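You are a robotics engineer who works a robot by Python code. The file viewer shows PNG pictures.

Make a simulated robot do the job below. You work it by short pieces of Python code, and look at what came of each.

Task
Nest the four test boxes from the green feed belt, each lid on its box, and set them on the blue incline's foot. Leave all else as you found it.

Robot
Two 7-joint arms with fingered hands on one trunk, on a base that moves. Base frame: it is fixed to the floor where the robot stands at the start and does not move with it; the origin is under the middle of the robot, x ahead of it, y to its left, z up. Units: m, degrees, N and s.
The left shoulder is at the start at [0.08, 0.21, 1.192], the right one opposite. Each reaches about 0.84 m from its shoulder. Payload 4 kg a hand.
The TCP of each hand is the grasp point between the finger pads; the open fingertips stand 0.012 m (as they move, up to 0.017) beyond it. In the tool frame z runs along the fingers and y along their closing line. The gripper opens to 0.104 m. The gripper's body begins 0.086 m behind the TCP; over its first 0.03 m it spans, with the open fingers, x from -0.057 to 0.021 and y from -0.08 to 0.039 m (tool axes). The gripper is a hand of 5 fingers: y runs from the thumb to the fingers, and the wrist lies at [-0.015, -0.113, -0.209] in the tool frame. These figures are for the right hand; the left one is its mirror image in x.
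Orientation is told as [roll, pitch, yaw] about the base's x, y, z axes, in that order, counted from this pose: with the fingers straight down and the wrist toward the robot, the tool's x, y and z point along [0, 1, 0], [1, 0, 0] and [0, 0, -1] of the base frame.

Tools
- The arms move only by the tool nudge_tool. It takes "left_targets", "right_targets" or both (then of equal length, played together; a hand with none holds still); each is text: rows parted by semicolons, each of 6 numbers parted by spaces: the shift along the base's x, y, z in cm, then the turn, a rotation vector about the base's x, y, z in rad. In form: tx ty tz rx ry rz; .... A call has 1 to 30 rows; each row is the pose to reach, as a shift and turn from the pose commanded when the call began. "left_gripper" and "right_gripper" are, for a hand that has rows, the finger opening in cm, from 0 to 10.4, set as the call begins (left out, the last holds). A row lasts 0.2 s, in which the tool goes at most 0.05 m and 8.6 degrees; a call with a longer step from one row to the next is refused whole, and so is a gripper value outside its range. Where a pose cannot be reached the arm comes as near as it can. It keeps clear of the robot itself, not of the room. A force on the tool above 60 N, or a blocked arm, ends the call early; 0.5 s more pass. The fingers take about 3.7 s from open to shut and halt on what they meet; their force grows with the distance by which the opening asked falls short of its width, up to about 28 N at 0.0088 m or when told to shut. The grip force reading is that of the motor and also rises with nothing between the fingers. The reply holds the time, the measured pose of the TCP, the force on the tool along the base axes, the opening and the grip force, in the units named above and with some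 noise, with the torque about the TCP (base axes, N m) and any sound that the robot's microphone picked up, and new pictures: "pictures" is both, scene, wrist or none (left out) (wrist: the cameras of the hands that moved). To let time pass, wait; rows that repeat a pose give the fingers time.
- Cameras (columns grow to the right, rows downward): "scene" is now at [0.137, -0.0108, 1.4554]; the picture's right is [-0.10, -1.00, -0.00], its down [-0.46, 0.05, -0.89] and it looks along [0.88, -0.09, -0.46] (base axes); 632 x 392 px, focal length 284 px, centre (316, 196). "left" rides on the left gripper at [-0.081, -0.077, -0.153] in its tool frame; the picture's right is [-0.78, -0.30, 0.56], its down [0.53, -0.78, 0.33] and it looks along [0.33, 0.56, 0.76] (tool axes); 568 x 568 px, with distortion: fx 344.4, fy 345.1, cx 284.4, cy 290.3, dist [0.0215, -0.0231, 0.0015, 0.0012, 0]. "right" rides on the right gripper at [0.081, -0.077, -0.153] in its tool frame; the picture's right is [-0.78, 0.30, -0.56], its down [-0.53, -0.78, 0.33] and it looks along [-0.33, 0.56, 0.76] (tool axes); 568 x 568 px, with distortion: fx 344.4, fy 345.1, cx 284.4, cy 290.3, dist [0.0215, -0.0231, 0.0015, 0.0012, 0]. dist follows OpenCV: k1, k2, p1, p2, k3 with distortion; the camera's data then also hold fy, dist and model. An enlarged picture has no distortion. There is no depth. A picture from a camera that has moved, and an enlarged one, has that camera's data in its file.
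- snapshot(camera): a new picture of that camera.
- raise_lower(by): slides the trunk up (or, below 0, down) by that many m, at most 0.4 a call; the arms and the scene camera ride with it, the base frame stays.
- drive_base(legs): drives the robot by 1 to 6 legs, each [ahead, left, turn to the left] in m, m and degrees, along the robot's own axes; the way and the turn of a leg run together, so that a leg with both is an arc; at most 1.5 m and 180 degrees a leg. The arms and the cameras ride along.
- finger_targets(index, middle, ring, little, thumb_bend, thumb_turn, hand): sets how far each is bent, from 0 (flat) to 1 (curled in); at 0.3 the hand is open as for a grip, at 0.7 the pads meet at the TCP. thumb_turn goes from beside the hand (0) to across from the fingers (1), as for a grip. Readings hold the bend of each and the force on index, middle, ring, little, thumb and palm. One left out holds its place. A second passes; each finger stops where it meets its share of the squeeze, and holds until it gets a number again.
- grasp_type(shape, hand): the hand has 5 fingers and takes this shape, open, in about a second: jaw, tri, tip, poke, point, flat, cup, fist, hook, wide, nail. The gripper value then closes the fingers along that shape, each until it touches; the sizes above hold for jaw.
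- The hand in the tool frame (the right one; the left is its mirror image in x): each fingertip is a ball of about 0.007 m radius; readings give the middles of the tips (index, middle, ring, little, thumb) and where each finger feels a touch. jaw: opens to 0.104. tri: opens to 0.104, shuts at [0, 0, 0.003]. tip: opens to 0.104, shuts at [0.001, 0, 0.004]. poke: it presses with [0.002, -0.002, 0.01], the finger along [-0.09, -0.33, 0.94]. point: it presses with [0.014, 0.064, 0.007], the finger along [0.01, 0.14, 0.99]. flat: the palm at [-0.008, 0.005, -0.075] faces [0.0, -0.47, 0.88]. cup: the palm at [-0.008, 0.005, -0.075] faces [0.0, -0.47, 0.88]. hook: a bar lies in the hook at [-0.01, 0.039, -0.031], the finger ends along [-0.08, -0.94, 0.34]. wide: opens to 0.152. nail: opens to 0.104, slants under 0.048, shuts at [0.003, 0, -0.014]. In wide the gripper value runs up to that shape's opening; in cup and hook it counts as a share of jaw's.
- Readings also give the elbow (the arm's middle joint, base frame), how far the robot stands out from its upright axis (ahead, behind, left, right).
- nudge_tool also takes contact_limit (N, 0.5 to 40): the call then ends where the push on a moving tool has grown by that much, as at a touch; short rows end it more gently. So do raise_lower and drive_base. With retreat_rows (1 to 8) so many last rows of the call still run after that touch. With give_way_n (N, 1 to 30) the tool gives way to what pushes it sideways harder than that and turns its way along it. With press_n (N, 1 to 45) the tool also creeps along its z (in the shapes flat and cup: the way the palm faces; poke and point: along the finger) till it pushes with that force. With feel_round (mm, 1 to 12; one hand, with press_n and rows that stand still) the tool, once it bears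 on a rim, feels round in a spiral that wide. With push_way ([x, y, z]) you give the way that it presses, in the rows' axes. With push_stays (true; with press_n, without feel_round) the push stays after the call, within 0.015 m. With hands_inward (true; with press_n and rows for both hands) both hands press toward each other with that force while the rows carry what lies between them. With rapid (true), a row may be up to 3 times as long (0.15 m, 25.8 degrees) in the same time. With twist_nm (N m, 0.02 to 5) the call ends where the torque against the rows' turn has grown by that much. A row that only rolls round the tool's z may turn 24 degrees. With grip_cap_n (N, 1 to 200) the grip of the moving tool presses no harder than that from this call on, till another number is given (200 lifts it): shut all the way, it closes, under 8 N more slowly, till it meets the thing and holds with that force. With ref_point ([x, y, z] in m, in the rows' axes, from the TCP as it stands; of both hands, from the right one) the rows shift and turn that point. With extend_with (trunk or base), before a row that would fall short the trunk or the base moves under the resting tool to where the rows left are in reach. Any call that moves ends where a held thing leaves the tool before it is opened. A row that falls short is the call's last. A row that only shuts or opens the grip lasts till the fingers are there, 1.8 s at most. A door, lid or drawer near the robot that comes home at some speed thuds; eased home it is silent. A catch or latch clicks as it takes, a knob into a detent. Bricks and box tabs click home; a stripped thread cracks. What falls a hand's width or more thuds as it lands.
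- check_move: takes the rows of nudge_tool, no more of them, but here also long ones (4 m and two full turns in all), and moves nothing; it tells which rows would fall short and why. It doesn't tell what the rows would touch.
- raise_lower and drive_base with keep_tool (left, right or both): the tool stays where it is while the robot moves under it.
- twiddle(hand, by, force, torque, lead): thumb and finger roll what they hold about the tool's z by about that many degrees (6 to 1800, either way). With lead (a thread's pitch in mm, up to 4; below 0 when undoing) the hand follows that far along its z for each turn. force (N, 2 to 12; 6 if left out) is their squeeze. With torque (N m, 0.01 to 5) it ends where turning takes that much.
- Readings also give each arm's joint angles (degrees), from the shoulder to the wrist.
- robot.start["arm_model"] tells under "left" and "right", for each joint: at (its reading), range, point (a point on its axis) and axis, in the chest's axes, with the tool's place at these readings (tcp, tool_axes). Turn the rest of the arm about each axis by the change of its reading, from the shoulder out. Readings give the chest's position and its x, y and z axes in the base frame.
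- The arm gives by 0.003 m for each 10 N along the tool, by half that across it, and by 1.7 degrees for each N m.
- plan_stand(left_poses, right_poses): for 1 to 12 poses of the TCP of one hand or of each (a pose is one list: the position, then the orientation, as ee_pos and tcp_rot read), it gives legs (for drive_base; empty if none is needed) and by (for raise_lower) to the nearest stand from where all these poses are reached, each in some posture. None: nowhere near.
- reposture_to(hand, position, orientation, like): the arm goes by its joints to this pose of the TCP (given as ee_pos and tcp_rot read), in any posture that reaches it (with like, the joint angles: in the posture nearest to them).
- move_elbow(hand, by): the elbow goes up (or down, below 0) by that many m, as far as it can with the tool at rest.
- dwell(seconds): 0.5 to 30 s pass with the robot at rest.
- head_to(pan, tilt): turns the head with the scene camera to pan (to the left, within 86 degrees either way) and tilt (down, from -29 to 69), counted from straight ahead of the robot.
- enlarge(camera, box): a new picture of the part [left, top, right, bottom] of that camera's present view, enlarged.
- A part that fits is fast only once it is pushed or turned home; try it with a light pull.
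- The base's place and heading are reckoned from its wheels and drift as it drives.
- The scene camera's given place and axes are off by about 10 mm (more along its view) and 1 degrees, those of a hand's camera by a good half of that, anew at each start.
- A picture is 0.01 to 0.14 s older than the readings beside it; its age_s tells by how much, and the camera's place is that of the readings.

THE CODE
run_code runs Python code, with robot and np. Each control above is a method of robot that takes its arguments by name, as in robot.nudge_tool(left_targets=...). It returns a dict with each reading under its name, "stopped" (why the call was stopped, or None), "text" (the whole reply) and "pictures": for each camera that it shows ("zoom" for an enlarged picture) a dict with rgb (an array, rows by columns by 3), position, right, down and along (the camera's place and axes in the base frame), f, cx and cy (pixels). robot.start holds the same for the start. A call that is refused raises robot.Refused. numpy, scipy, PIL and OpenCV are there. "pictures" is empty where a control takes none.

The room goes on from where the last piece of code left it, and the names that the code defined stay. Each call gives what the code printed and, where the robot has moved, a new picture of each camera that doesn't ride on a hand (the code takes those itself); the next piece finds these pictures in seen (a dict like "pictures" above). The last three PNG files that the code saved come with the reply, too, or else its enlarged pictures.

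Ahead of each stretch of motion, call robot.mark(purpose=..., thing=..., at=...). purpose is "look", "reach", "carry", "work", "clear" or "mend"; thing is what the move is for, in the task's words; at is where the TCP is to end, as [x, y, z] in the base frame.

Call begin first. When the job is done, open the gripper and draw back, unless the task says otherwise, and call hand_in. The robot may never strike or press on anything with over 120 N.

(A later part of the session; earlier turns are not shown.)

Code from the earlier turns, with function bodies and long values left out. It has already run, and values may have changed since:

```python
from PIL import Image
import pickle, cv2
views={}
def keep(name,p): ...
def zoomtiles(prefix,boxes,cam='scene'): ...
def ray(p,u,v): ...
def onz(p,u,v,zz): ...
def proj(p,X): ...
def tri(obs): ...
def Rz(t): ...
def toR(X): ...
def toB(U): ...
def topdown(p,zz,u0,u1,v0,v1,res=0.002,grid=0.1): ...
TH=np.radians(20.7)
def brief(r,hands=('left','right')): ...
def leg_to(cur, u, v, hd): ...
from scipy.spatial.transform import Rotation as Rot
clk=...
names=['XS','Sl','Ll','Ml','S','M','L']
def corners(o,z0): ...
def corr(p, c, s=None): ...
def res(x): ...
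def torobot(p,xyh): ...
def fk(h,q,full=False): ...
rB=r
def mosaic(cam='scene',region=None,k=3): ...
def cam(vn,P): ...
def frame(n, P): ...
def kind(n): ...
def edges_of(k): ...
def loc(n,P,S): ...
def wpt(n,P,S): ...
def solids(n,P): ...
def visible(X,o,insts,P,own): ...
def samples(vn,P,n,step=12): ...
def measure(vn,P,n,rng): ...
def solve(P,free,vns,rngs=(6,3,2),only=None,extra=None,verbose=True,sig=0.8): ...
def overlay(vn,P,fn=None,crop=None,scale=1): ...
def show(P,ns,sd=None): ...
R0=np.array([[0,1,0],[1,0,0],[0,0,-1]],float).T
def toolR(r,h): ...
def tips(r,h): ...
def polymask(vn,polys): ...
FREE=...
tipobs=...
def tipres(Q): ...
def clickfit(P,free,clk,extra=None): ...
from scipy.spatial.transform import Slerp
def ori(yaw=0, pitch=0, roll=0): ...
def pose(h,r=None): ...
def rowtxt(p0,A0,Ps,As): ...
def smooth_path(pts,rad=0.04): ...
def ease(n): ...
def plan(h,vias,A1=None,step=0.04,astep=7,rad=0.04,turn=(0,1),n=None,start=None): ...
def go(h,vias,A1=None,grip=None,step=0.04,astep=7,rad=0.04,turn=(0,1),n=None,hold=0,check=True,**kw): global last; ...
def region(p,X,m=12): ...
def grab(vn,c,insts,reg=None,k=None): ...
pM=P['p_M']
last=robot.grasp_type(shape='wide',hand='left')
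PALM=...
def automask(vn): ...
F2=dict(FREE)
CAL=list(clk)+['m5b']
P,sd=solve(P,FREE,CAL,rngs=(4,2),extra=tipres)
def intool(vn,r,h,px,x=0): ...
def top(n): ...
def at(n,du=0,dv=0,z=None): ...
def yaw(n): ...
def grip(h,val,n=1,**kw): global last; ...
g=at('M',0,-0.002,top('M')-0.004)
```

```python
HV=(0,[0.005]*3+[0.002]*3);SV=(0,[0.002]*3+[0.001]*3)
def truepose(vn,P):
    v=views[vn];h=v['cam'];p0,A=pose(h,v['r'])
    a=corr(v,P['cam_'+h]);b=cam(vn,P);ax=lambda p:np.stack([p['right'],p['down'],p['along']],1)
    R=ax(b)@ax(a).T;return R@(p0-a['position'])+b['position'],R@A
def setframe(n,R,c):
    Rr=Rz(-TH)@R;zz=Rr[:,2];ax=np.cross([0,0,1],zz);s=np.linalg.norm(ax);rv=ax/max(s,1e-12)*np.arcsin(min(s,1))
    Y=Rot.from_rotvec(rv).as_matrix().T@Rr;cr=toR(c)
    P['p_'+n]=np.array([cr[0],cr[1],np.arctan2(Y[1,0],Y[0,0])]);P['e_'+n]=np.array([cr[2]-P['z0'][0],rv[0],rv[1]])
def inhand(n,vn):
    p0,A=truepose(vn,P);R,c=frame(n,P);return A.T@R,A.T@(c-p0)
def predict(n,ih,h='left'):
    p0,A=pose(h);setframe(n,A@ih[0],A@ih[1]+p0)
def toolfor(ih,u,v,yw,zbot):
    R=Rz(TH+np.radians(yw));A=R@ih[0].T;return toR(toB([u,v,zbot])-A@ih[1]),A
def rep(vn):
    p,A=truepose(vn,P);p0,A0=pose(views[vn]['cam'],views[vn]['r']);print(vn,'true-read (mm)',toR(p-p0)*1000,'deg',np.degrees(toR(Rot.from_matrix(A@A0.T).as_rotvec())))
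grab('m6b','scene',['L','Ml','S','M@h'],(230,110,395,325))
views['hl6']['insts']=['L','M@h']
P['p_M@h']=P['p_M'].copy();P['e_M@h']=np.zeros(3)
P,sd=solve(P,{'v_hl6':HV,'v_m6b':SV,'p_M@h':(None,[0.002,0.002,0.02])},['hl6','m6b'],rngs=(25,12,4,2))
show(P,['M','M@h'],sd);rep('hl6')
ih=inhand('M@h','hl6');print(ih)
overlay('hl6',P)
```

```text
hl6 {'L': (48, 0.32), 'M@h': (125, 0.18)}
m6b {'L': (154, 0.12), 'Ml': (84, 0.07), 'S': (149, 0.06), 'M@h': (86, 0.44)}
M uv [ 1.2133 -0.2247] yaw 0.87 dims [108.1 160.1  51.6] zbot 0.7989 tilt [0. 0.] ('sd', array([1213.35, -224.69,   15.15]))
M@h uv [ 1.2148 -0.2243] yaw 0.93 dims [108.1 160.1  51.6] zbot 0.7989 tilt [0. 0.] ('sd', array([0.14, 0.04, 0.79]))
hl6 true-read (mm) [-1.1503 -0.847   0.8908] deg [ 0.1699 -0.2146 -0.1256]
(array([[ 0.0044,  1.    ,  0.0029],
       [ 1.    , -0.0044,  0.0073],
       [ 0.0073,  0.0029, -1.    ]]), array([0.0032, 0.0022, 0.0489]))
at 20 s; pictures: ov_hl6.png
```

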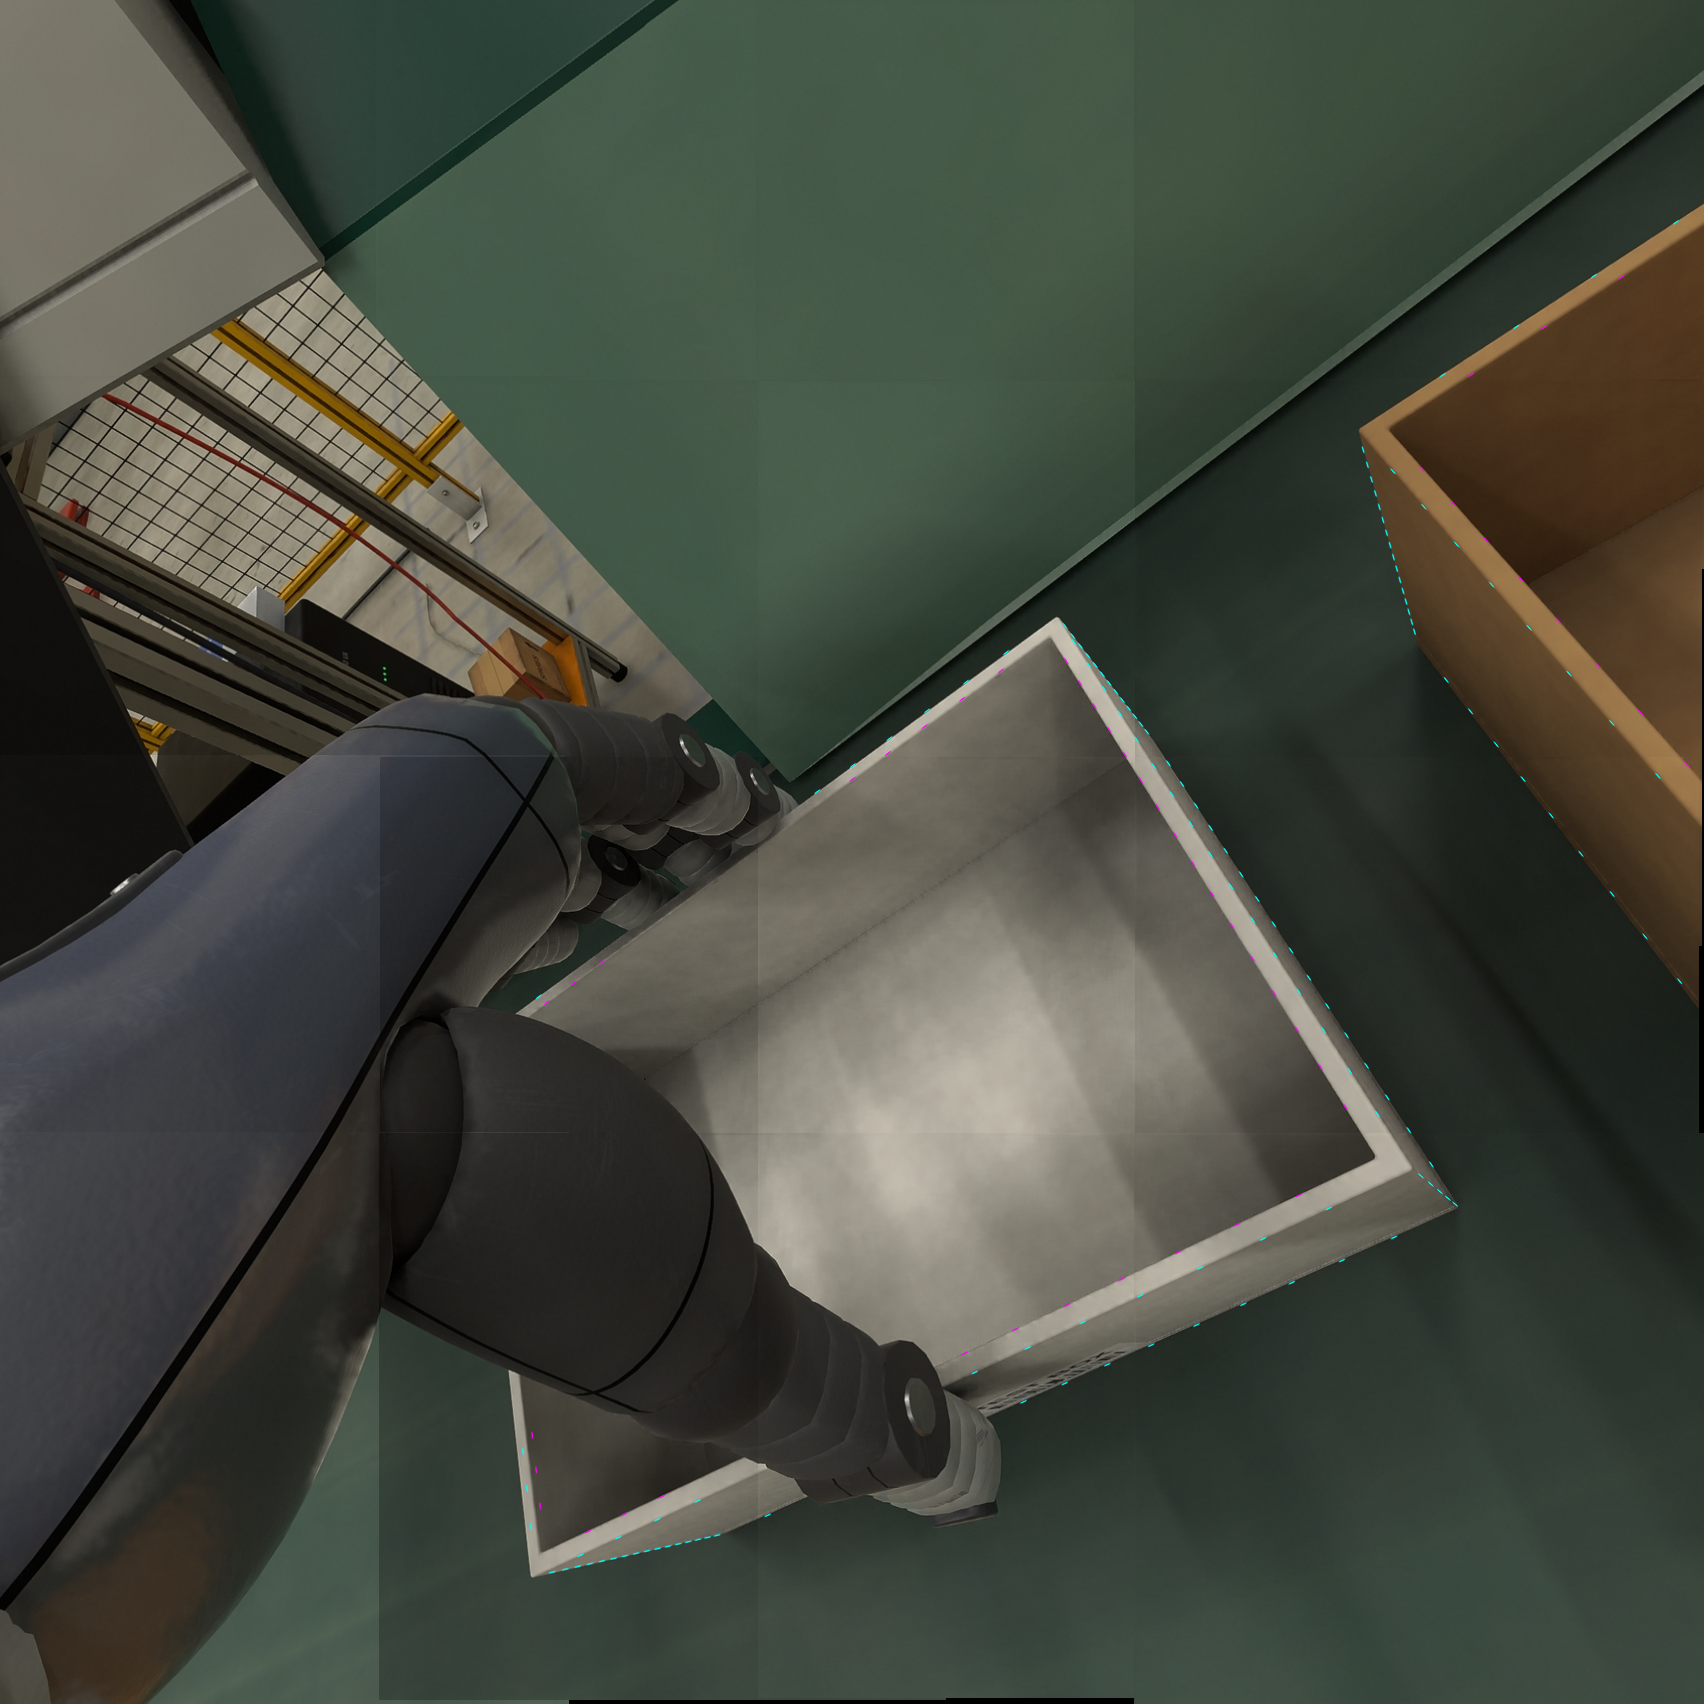

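```python
HELD=lambda n:{'p_'+n:(None,[0.004,0.004,0.03]),'e_'+n:(None,[0.004,0.03,0.03])}
P,sd=solve(P,{'v_hl6':HV,'v_m6b':SV,**HELD('M@h')},['hl6','m6b'],rngs=(8,4,2))
show(P,['M@h'],sd);rep('hl6')
ih=inhand('M@h','hl6');print(ih[1])
c=at('L');tp,A=toolfor(ih,c[0],c[1],yaw('L'),top('L')+0.010)
p0=toR(pose('left')[0])
robot.mark(purpose='carry',thing='test box M into test box L',at=toB([tp[0],tp[1],0.863]).tolist())
go('left',[[p0[0],p0[1],tp[2]+0.018],[tp[0],tp[1],tp[2]+0.018],tp],A,step=0.03,rad=0.025,turn=(0.2,0.9),hold=1)
print(last['left_touch'])
LREG=(290,110,395,215)
def survey(tag,n,ih,static,h='left',sreg=(230,100,395,325),rngs=(20,10,4,2),other=True,free={}):
    global P
    predict(n,ih,h);vs=['h'+tag,'s'+tag]
    grab('h'+tag,h,static+[n]);grab('s'+tag,'scene',static+[n],sreg)
    fr={'v_h'+tag:HV,'v_s'+tag:SV,**HELD(n),**free}
    if other:
        grab('o'+tag,'right',static+[n],(0,0,190,190));vs.append('o'+tag);fr['v_o'+tag]=HV
    P,sd=solve(P,{k:v for k,v in fr.items() if k in('v_h'+tag,'p_'+n,'e_'+n)},vs[:1],rngs=rngs[:-1],verbose=False)
    P,sd=solve(P,fr,vs,rngs=(4,3,2))
    show(P,[n],sd);rep('h'+tag);ih=inhand(n,'h'+tag);print('in hand',ih[1]);overlay('h'+tag,P);overlay('s'+tag,P);return ih
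ih=survey('7','M@h',ih,['L','Ml','S','Ll']);show(P,['L'])
```

```text
hl6 {'L': (48, 0.09), 'M@h': (125, 0.18)}
m6b {'L': (154, 0.04), 'Ml': (84, 0.08), 'S': (149, 0.06), 'M@h': (88, 0.14)}
M@h uv [ 1.2152 -0.2245] yaw 0.93 dims [108.1 160.1  51.6] zbot 0.7980 tilt [-0.02  0.45] ('sd', array([0.2 , 0.08, 0.74]))
hl6 true-read (mm) [-0.4387 -1.0433  0.1494] deg [ 0.1392  0.238  -0.1329]
[0.0033 0.0023 0.0491]
t 23.8 stopped: None base [0.595, -0.2639, 21.0] chest [0.5964, -0.2636, 1.1908]
left pos [1.2574, -0.0001, 0.9191] room [ 1.1762 -0.4446  0.9191] rot [0.2, -0.2, 17.4] F [-0.8, -0.8, -0.3] T [0.0, 0.0, -0.01] gap 0.1067 grip 9.1 ff [4.2, 1.7, 2.1, 0.1, 7.8, 0.0] elbow(room) [ 0.7955 -0.3154  1.0414] q [-16.9, 64.0, -7.1, 39.4, -5.3, -67.6, 18.9]
   left_touch : [[-0.0073, 0.0538, -0.005], [0.0107, 0.0535, 0.0027], [0.0275, 0.0539, -0.0003], None, [-0.0001, -0.0515, -0.0049]]
   left joints allow a turn about the tool's z of : [50.0, -40.0]
[[-0.0073, 0.0538, -0.005], [0.0107, 0.0535, 0.0027], [0.0275, 0.0539, -0.0003], None, [-0.0001, -0.0515, -0.0049]]
h7 {'L': (116, 0.21), 'M@h': (129, 0.21)}
s7 {'L': (64, 0.14), 'Ml': (54, 0.06), 'S': (149, 0.06), 'M@h': (67, 0.22)}
o7 {'L': (89, 0.12), 'M@h': (43, 0.2)}
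M@h uv [ 1.1773 -0.442 ] yaw -2.97 dims [108.1 160.1  51.6] zbot 0.8715 tilt [1.36 0.06] ('sd', array([0.07, 0.05, 0.45]))
h7 true-read (mm) [-0.0571 -2.7402  1.7779] deg [-0.0506 -0.0141  0.0026]
in hand [0.0052 0.0006 0.0494]
L uv [ 1.1784 -0.4409] yaw -3.13 dims [144.2 180.2  62.6] zbot 0.7989 tilt [0. 0.]
at 24 s; pictures: scene, ov_h7.png, ov_s7.png
```

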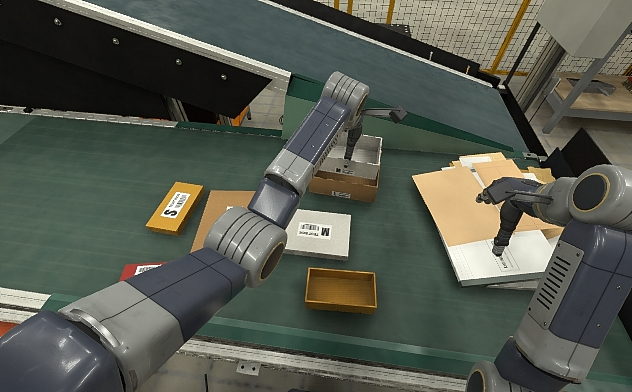

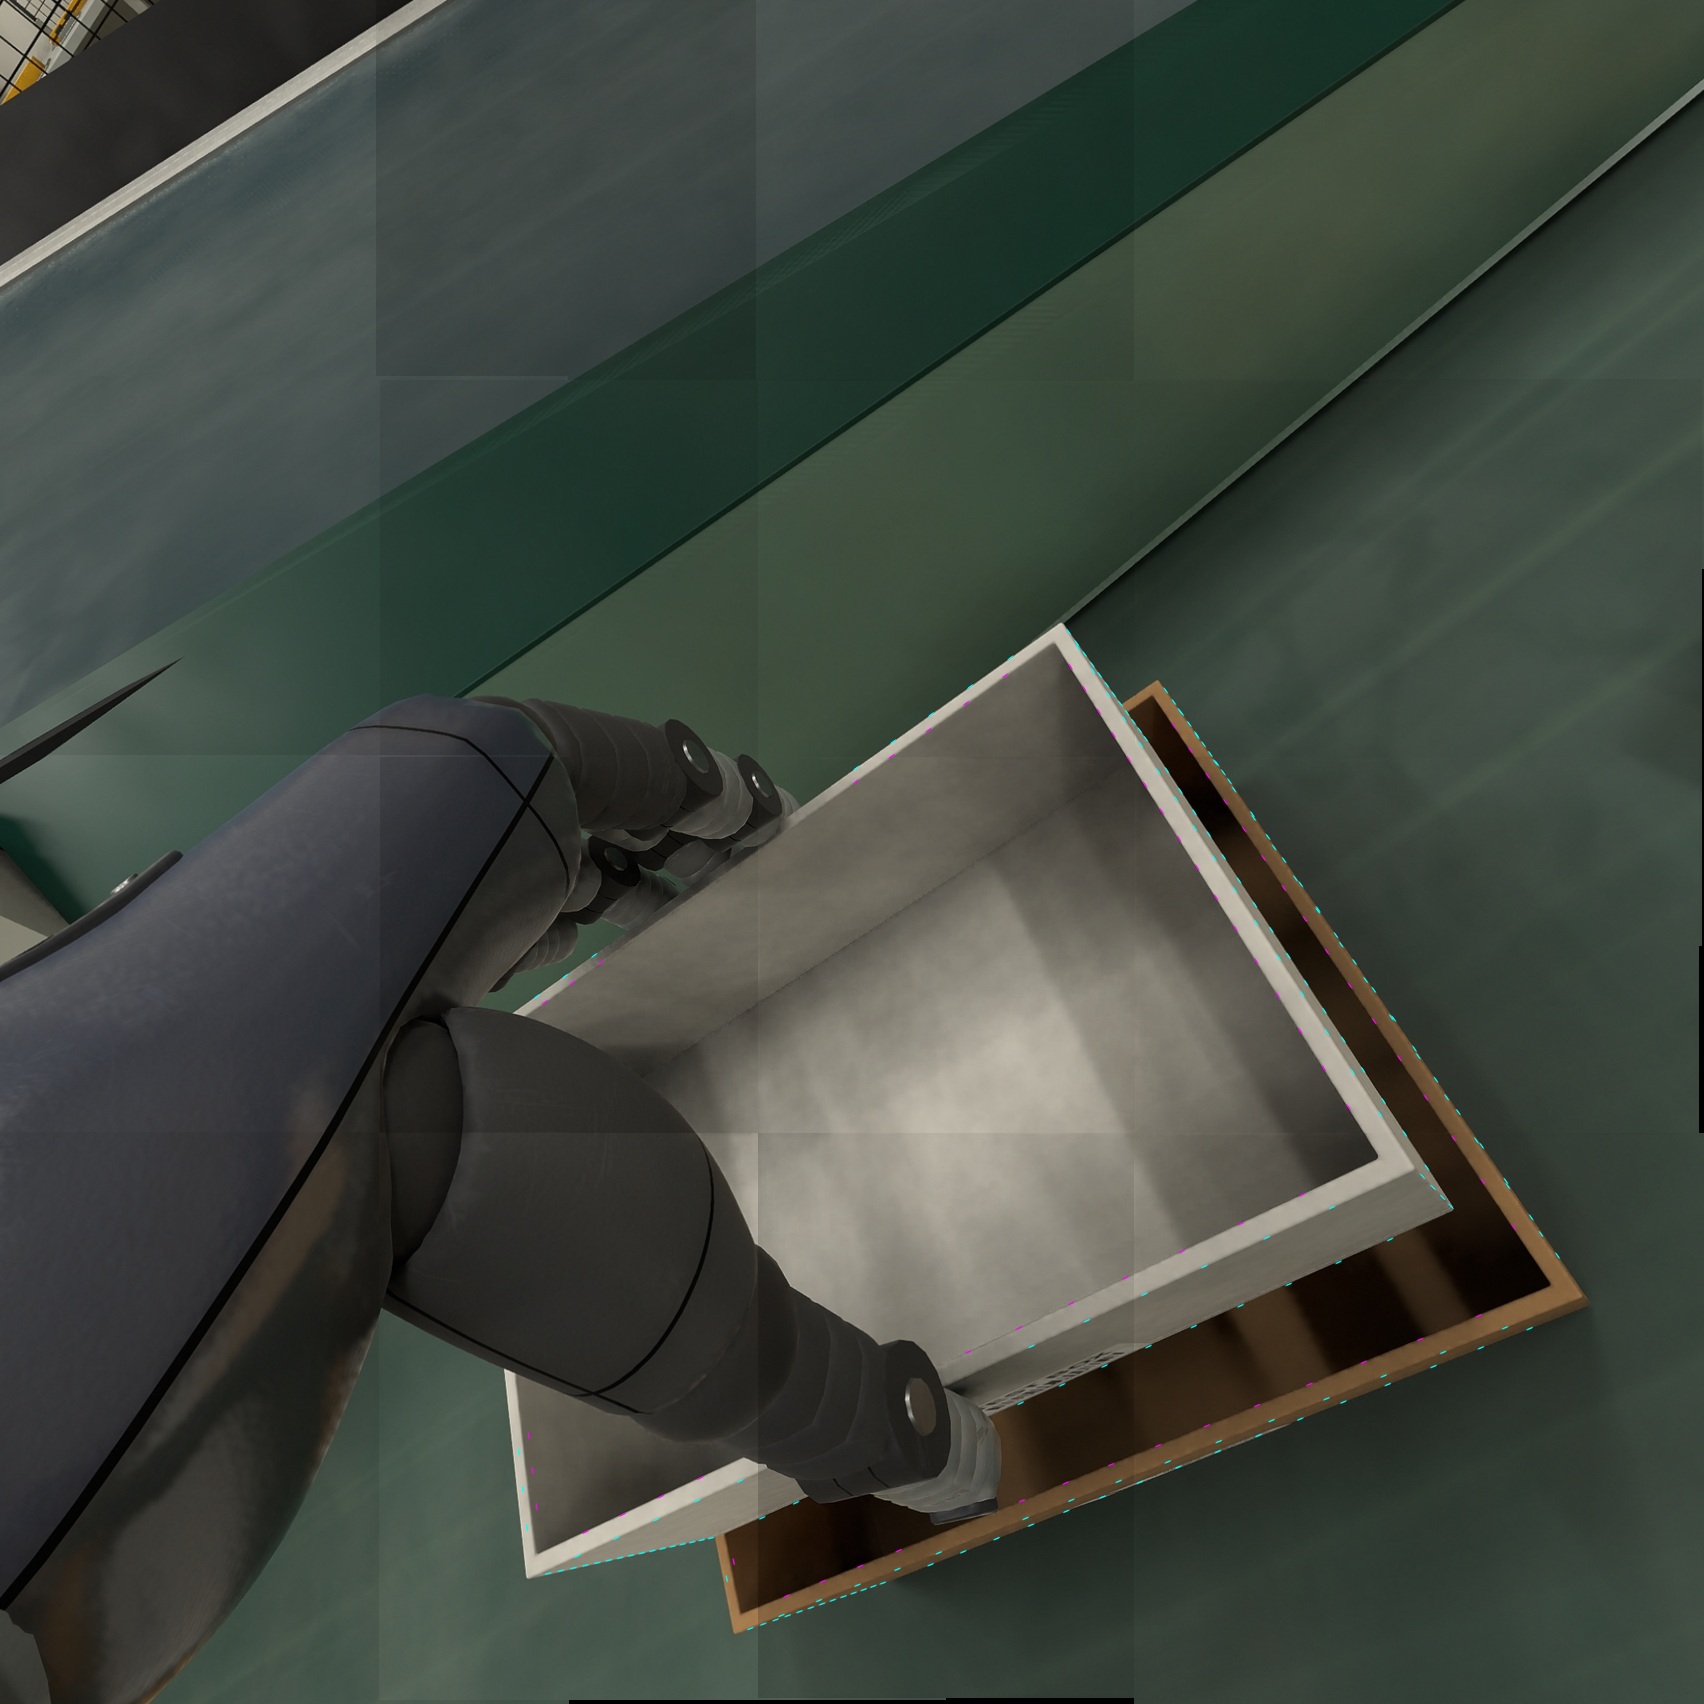

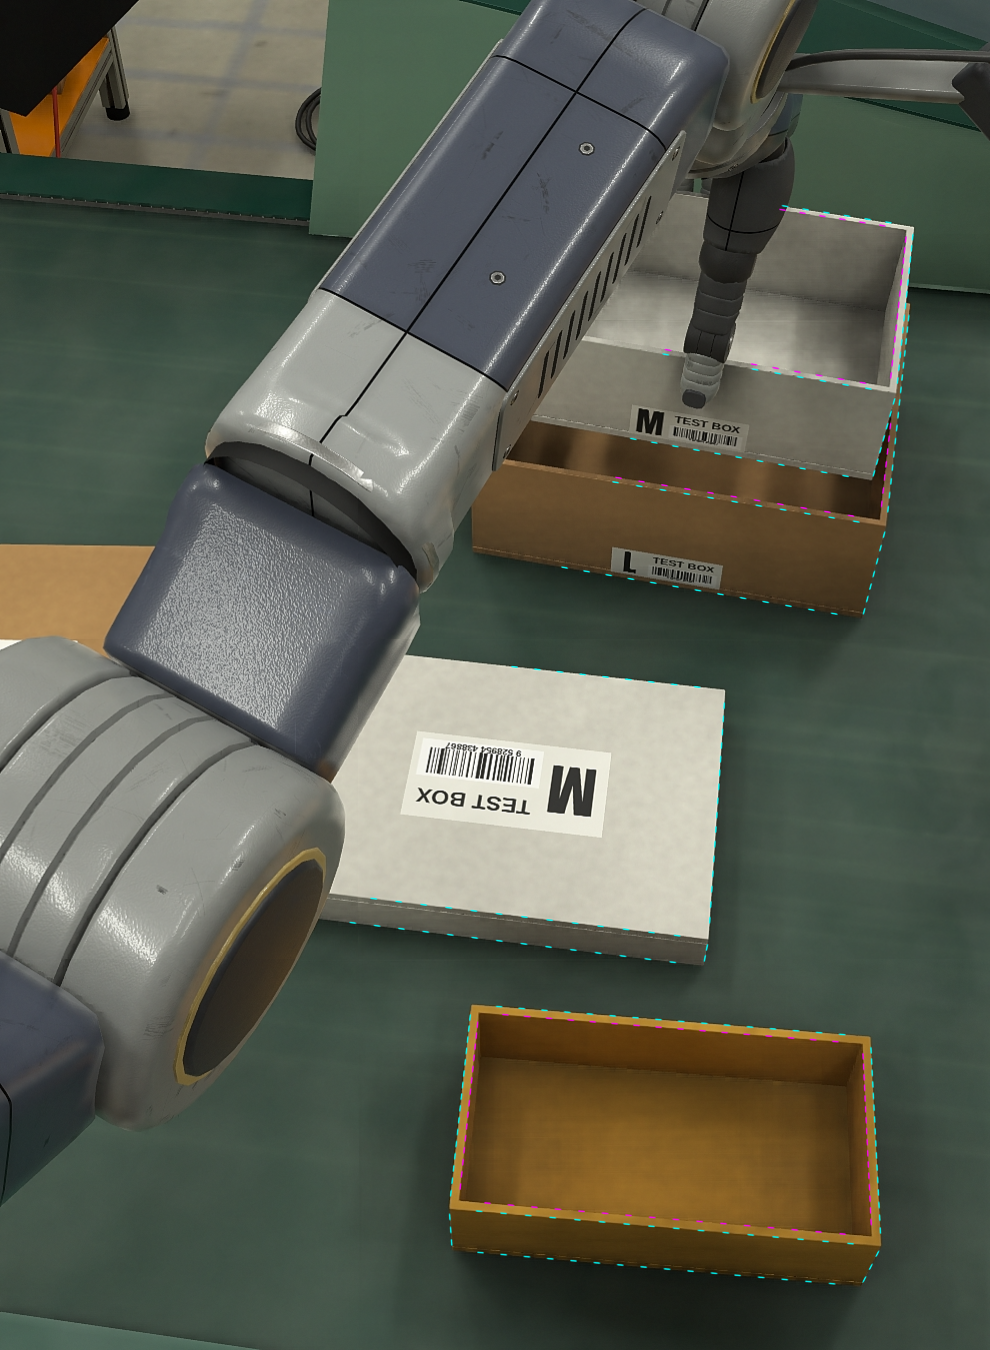

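```python
def servo(n,u,v,yw,zbot,h='left'):
    R,c=frame(n,P);D=Rz(TH+np.radians(yw))@R.T;p0,A=pose(h)
    return toR(D@(p0-c)+toB([u,v,zbot])),D@A
z0=P['z0'][0]
c=at('L');tp,A=servo('M@h',c[0],c[1],yaw('L'),z0+0.003+0.0135)
go('left',[tp+[0,0,0.046],tp],A,step=0.008,turn=(0,0.2),rad=0.004,contact_limit=4,hold=1)
ih=survey('8','M@h',ih,['L','Ml','S','Ll']);print(last['left_touch'])
```

```text
t 26.8 stopped: stopped in row 9 (left hand): the force on the tool changed by as much as was asked; the commanded pose now lies on the row's line, as far along as the tool got base [0.595, -0.2639, 21.0] chest [0.5965, -0.2635, 1.1907]
left pos [1.2573, 0.002, 0.8693] room [ 1.1768 -0.4426  0.8693] rot [-1.1, -0.2, 16.9] F [-0.5, 0.3, -0.7] T [-0.01, -0.02, 0.02] gap 0.1051 grip 8.4 ff [4.0, 1.2, 2.1, 0.0, 7.2, 0.0] elbow(room) [ 0.7847 -0.3114  1.0249] q [-16.3, 60.4, -6.5, 36.3, -4.4, -60.3, 18.6]
   left_touch : [[-0.0065, 0.0535, -0.0048], [0.0109, 0.054, 0.0048], [0.0268, 0.0539, 0.0002], None, [-0.0009, -0.0532, -0.0049]]
   left joints allow a turn about the tool's z of : [50.0, -40.0]
   stopped in row 9 (left hand) : the force on the tool changed by as much as was asked; the commanded pose now lies on the row's line, as far along as the tool got
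h8 {'L': (106, 0.32), 'M@h': (129, 0.37)}
s8 {'L': (81, 0.25), 'Ml': (52, 0.12), 'S': (149, 0.1), 'Ll': (3, 0.12), 'M@h': (53, 0.26)}
o8 {'L': (93, 0.16), 'M@h': (49, 0.35)}
M@h uv [ 1.179  -0.4396] yaw -3.15 dims [108.1 160.1  51.6] zbot 0.8208 tilt [ 0.78 -0.12] ('sd', array([0.05, 0.05, 0.4 ]))
h8 true-read (mm) [ 0.8322 -1.3096  0.4023] deg [-0.253   0.1562 -0.0646]
in hand [0.0055 0.001  0.0488]
[[-0.0065, 0.0535, -0.0048], [0.0109, 0.054, 0.0048], [0.0268, 0.0539, 0.0002], None, [-0.0009, -0.0532, -0.0049]]
at 27 s; pictures: scene, ov_h8.png, ov_s8.png
```

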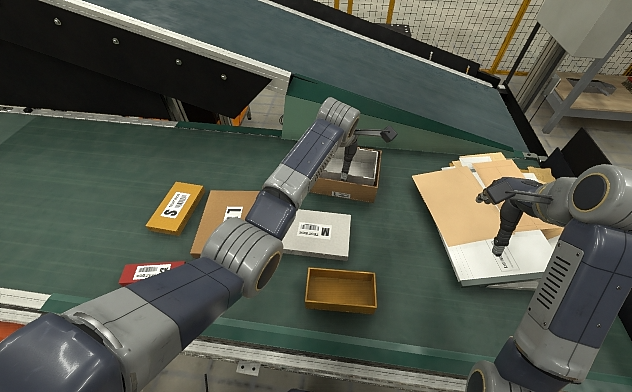

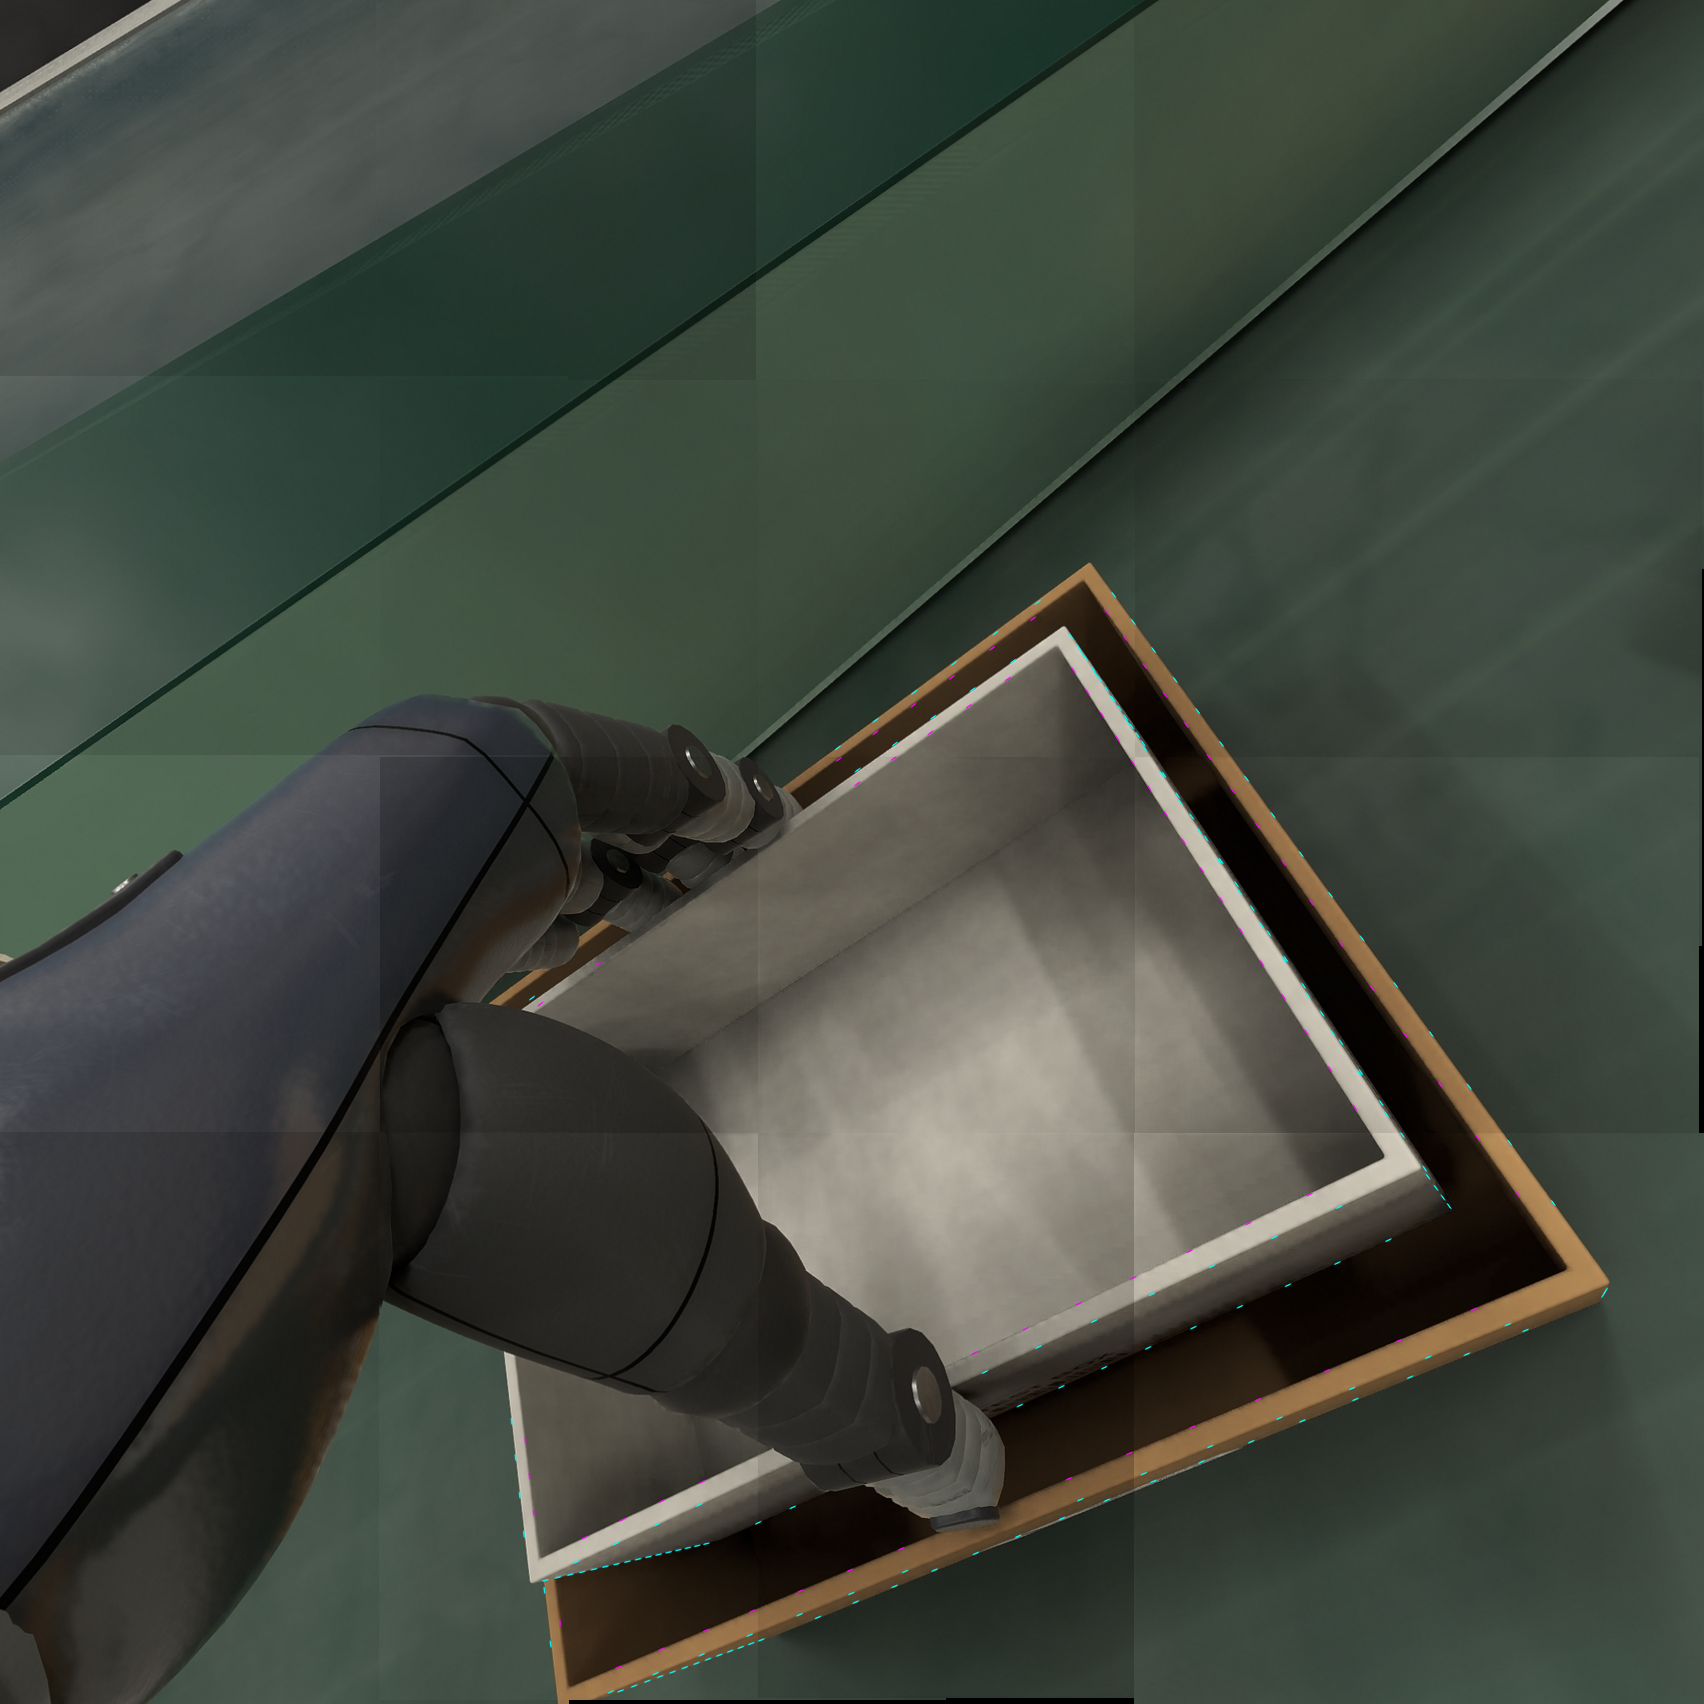

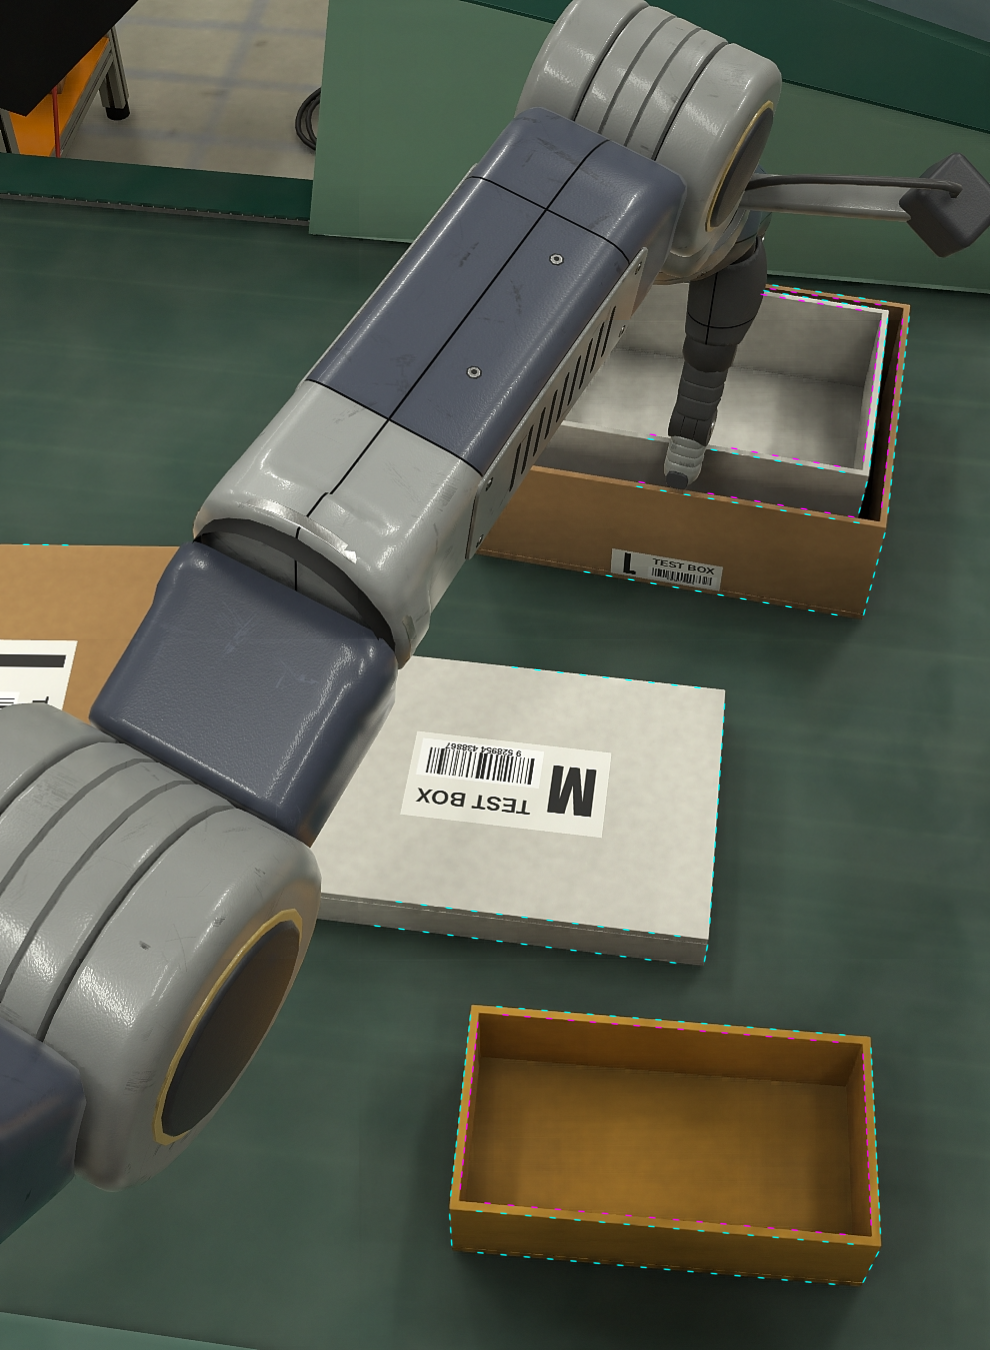

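```python
robot.mark(purpose='clear',thing='test box M',at=list(last['left_ee_pos']))
grip('left',11.3,n=2)
def settle(tag,n,zbot,static,h='left',moved=(),sreg=(230,100,395,325),rngs=(20,10,4,2),other=True):
    global P
    P['e_'+n]=np.array([zbot-P['z0'][0],0,0]);vs=['s'+tag]
    grab('s'+tag,'scene',static+[n],sreg);fr={'v_s'+tag:SV,'p_'+n:(None,[0.004,0.004,0.03]),'e_'+n:(None,[0.001,0.01,0.01])}
    if h: grab('h'+tag,h,static+[n]);vs.append('h'+tag);fr['v_h'+tag]=HV
    if other: grab('o'+tag,'right',static+[n],(0,0,190,190));vs.append('o'+tag);fr['v_o'+tag]=HV
    for m in moved: fr['p_'+m]=(None,[0.0005,0.0005,0.003])
    if h:
        P,sd=solve(P,{k:v for k,v in fr.items() if k in('v_h'+tag,'p_'+n,'e_'+n)},['h'+tag],rngs=rngs[:-1],verbose=False);rngs=(4,3,2)
    P,sd=solve(P,fr,vs,rngs=rngs)
    show(P,[n]+list(moved),sd)
    if h: rep('h'+tag);overlay('h'+tag,P)
    overlay('s'+tag,P)
P['p_M@n']=P['p_M@h'].copy();P['p_L@n']=P['p_L'].copy()
settle('9','M@n',z0+0.003,['L@n','Ml','S','Ll'],moved=['L@n'])
```

```text
t 28.1 stopped: None base [0.595, -0.2639, 21.0] chest [0.5963, -0.2636, 1.1908]
left pos [1.2575, 0.0021, 0.8694] room [ 1.1771 -0.4425  0.8694] rot [-1.1, -0.4, 16.9] F [0.5, 0.0, 0.9] T [-0.02, 0.02, -0.03] gap 0.1113 grip 0.1 ff [0.1, 0.1, 0.1, 0.0, 0.1, 0.0] elbow(room) [ 0.7847 -0.3114  1.0249] q [-16.3, 60.4, -6.6, 36.2, -4.5, -60.2, 18.6]
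   left_mean force : [-0.01, 0.23, -0.13]
   right_mean force : [-0.23, 0.16, 0.03]
   left joints allow a turn about the tool's z of : [50.0, -40.0]
[[-0.0057, 0.063, 0.0019], [0.0114, 0.0628, 0.0013], [0.0281, 0.064, -0.0021], [0.0419, 0.0559, -0.0185], [-0.0002, -0.0639, -0.0012]]
s9 {'L@n': (81, 0.08), 'Ml': (52, 0.05), 'S': (149, 0.06), 'Ll': (3, 0.11), 'M@n': (50, 0.12)}
h9 {'L@n': (106, 0.45), 'M@n': (116, 0.17)}
o9 {'L@n': (95, 0.13), 'M@n': (47, 0.26)}
M@n uv [ 1.1773 -0.4412] yaw -3.04 dims [108.1 160.1  51.6] zbot 0.8017 tilt [-1.1  -0.02] ('sd', array([0.19, 0.16, 1.13]))
L@n uv [ 1.1776 -0.4409] yaw -3.15 dims [144.2 180.2  62.6] zbot 0.7989 tilt [0. 0.] ('sd', array([0.16, 0.14, 1.07]))
h9 true-read (mm) [ 0.1604 -1.1161  0.6531] deg [-0.8902  1.5149 -0.0596]
at 28 s; pictures: scene, ov_h9.png, ov_s9.png
```

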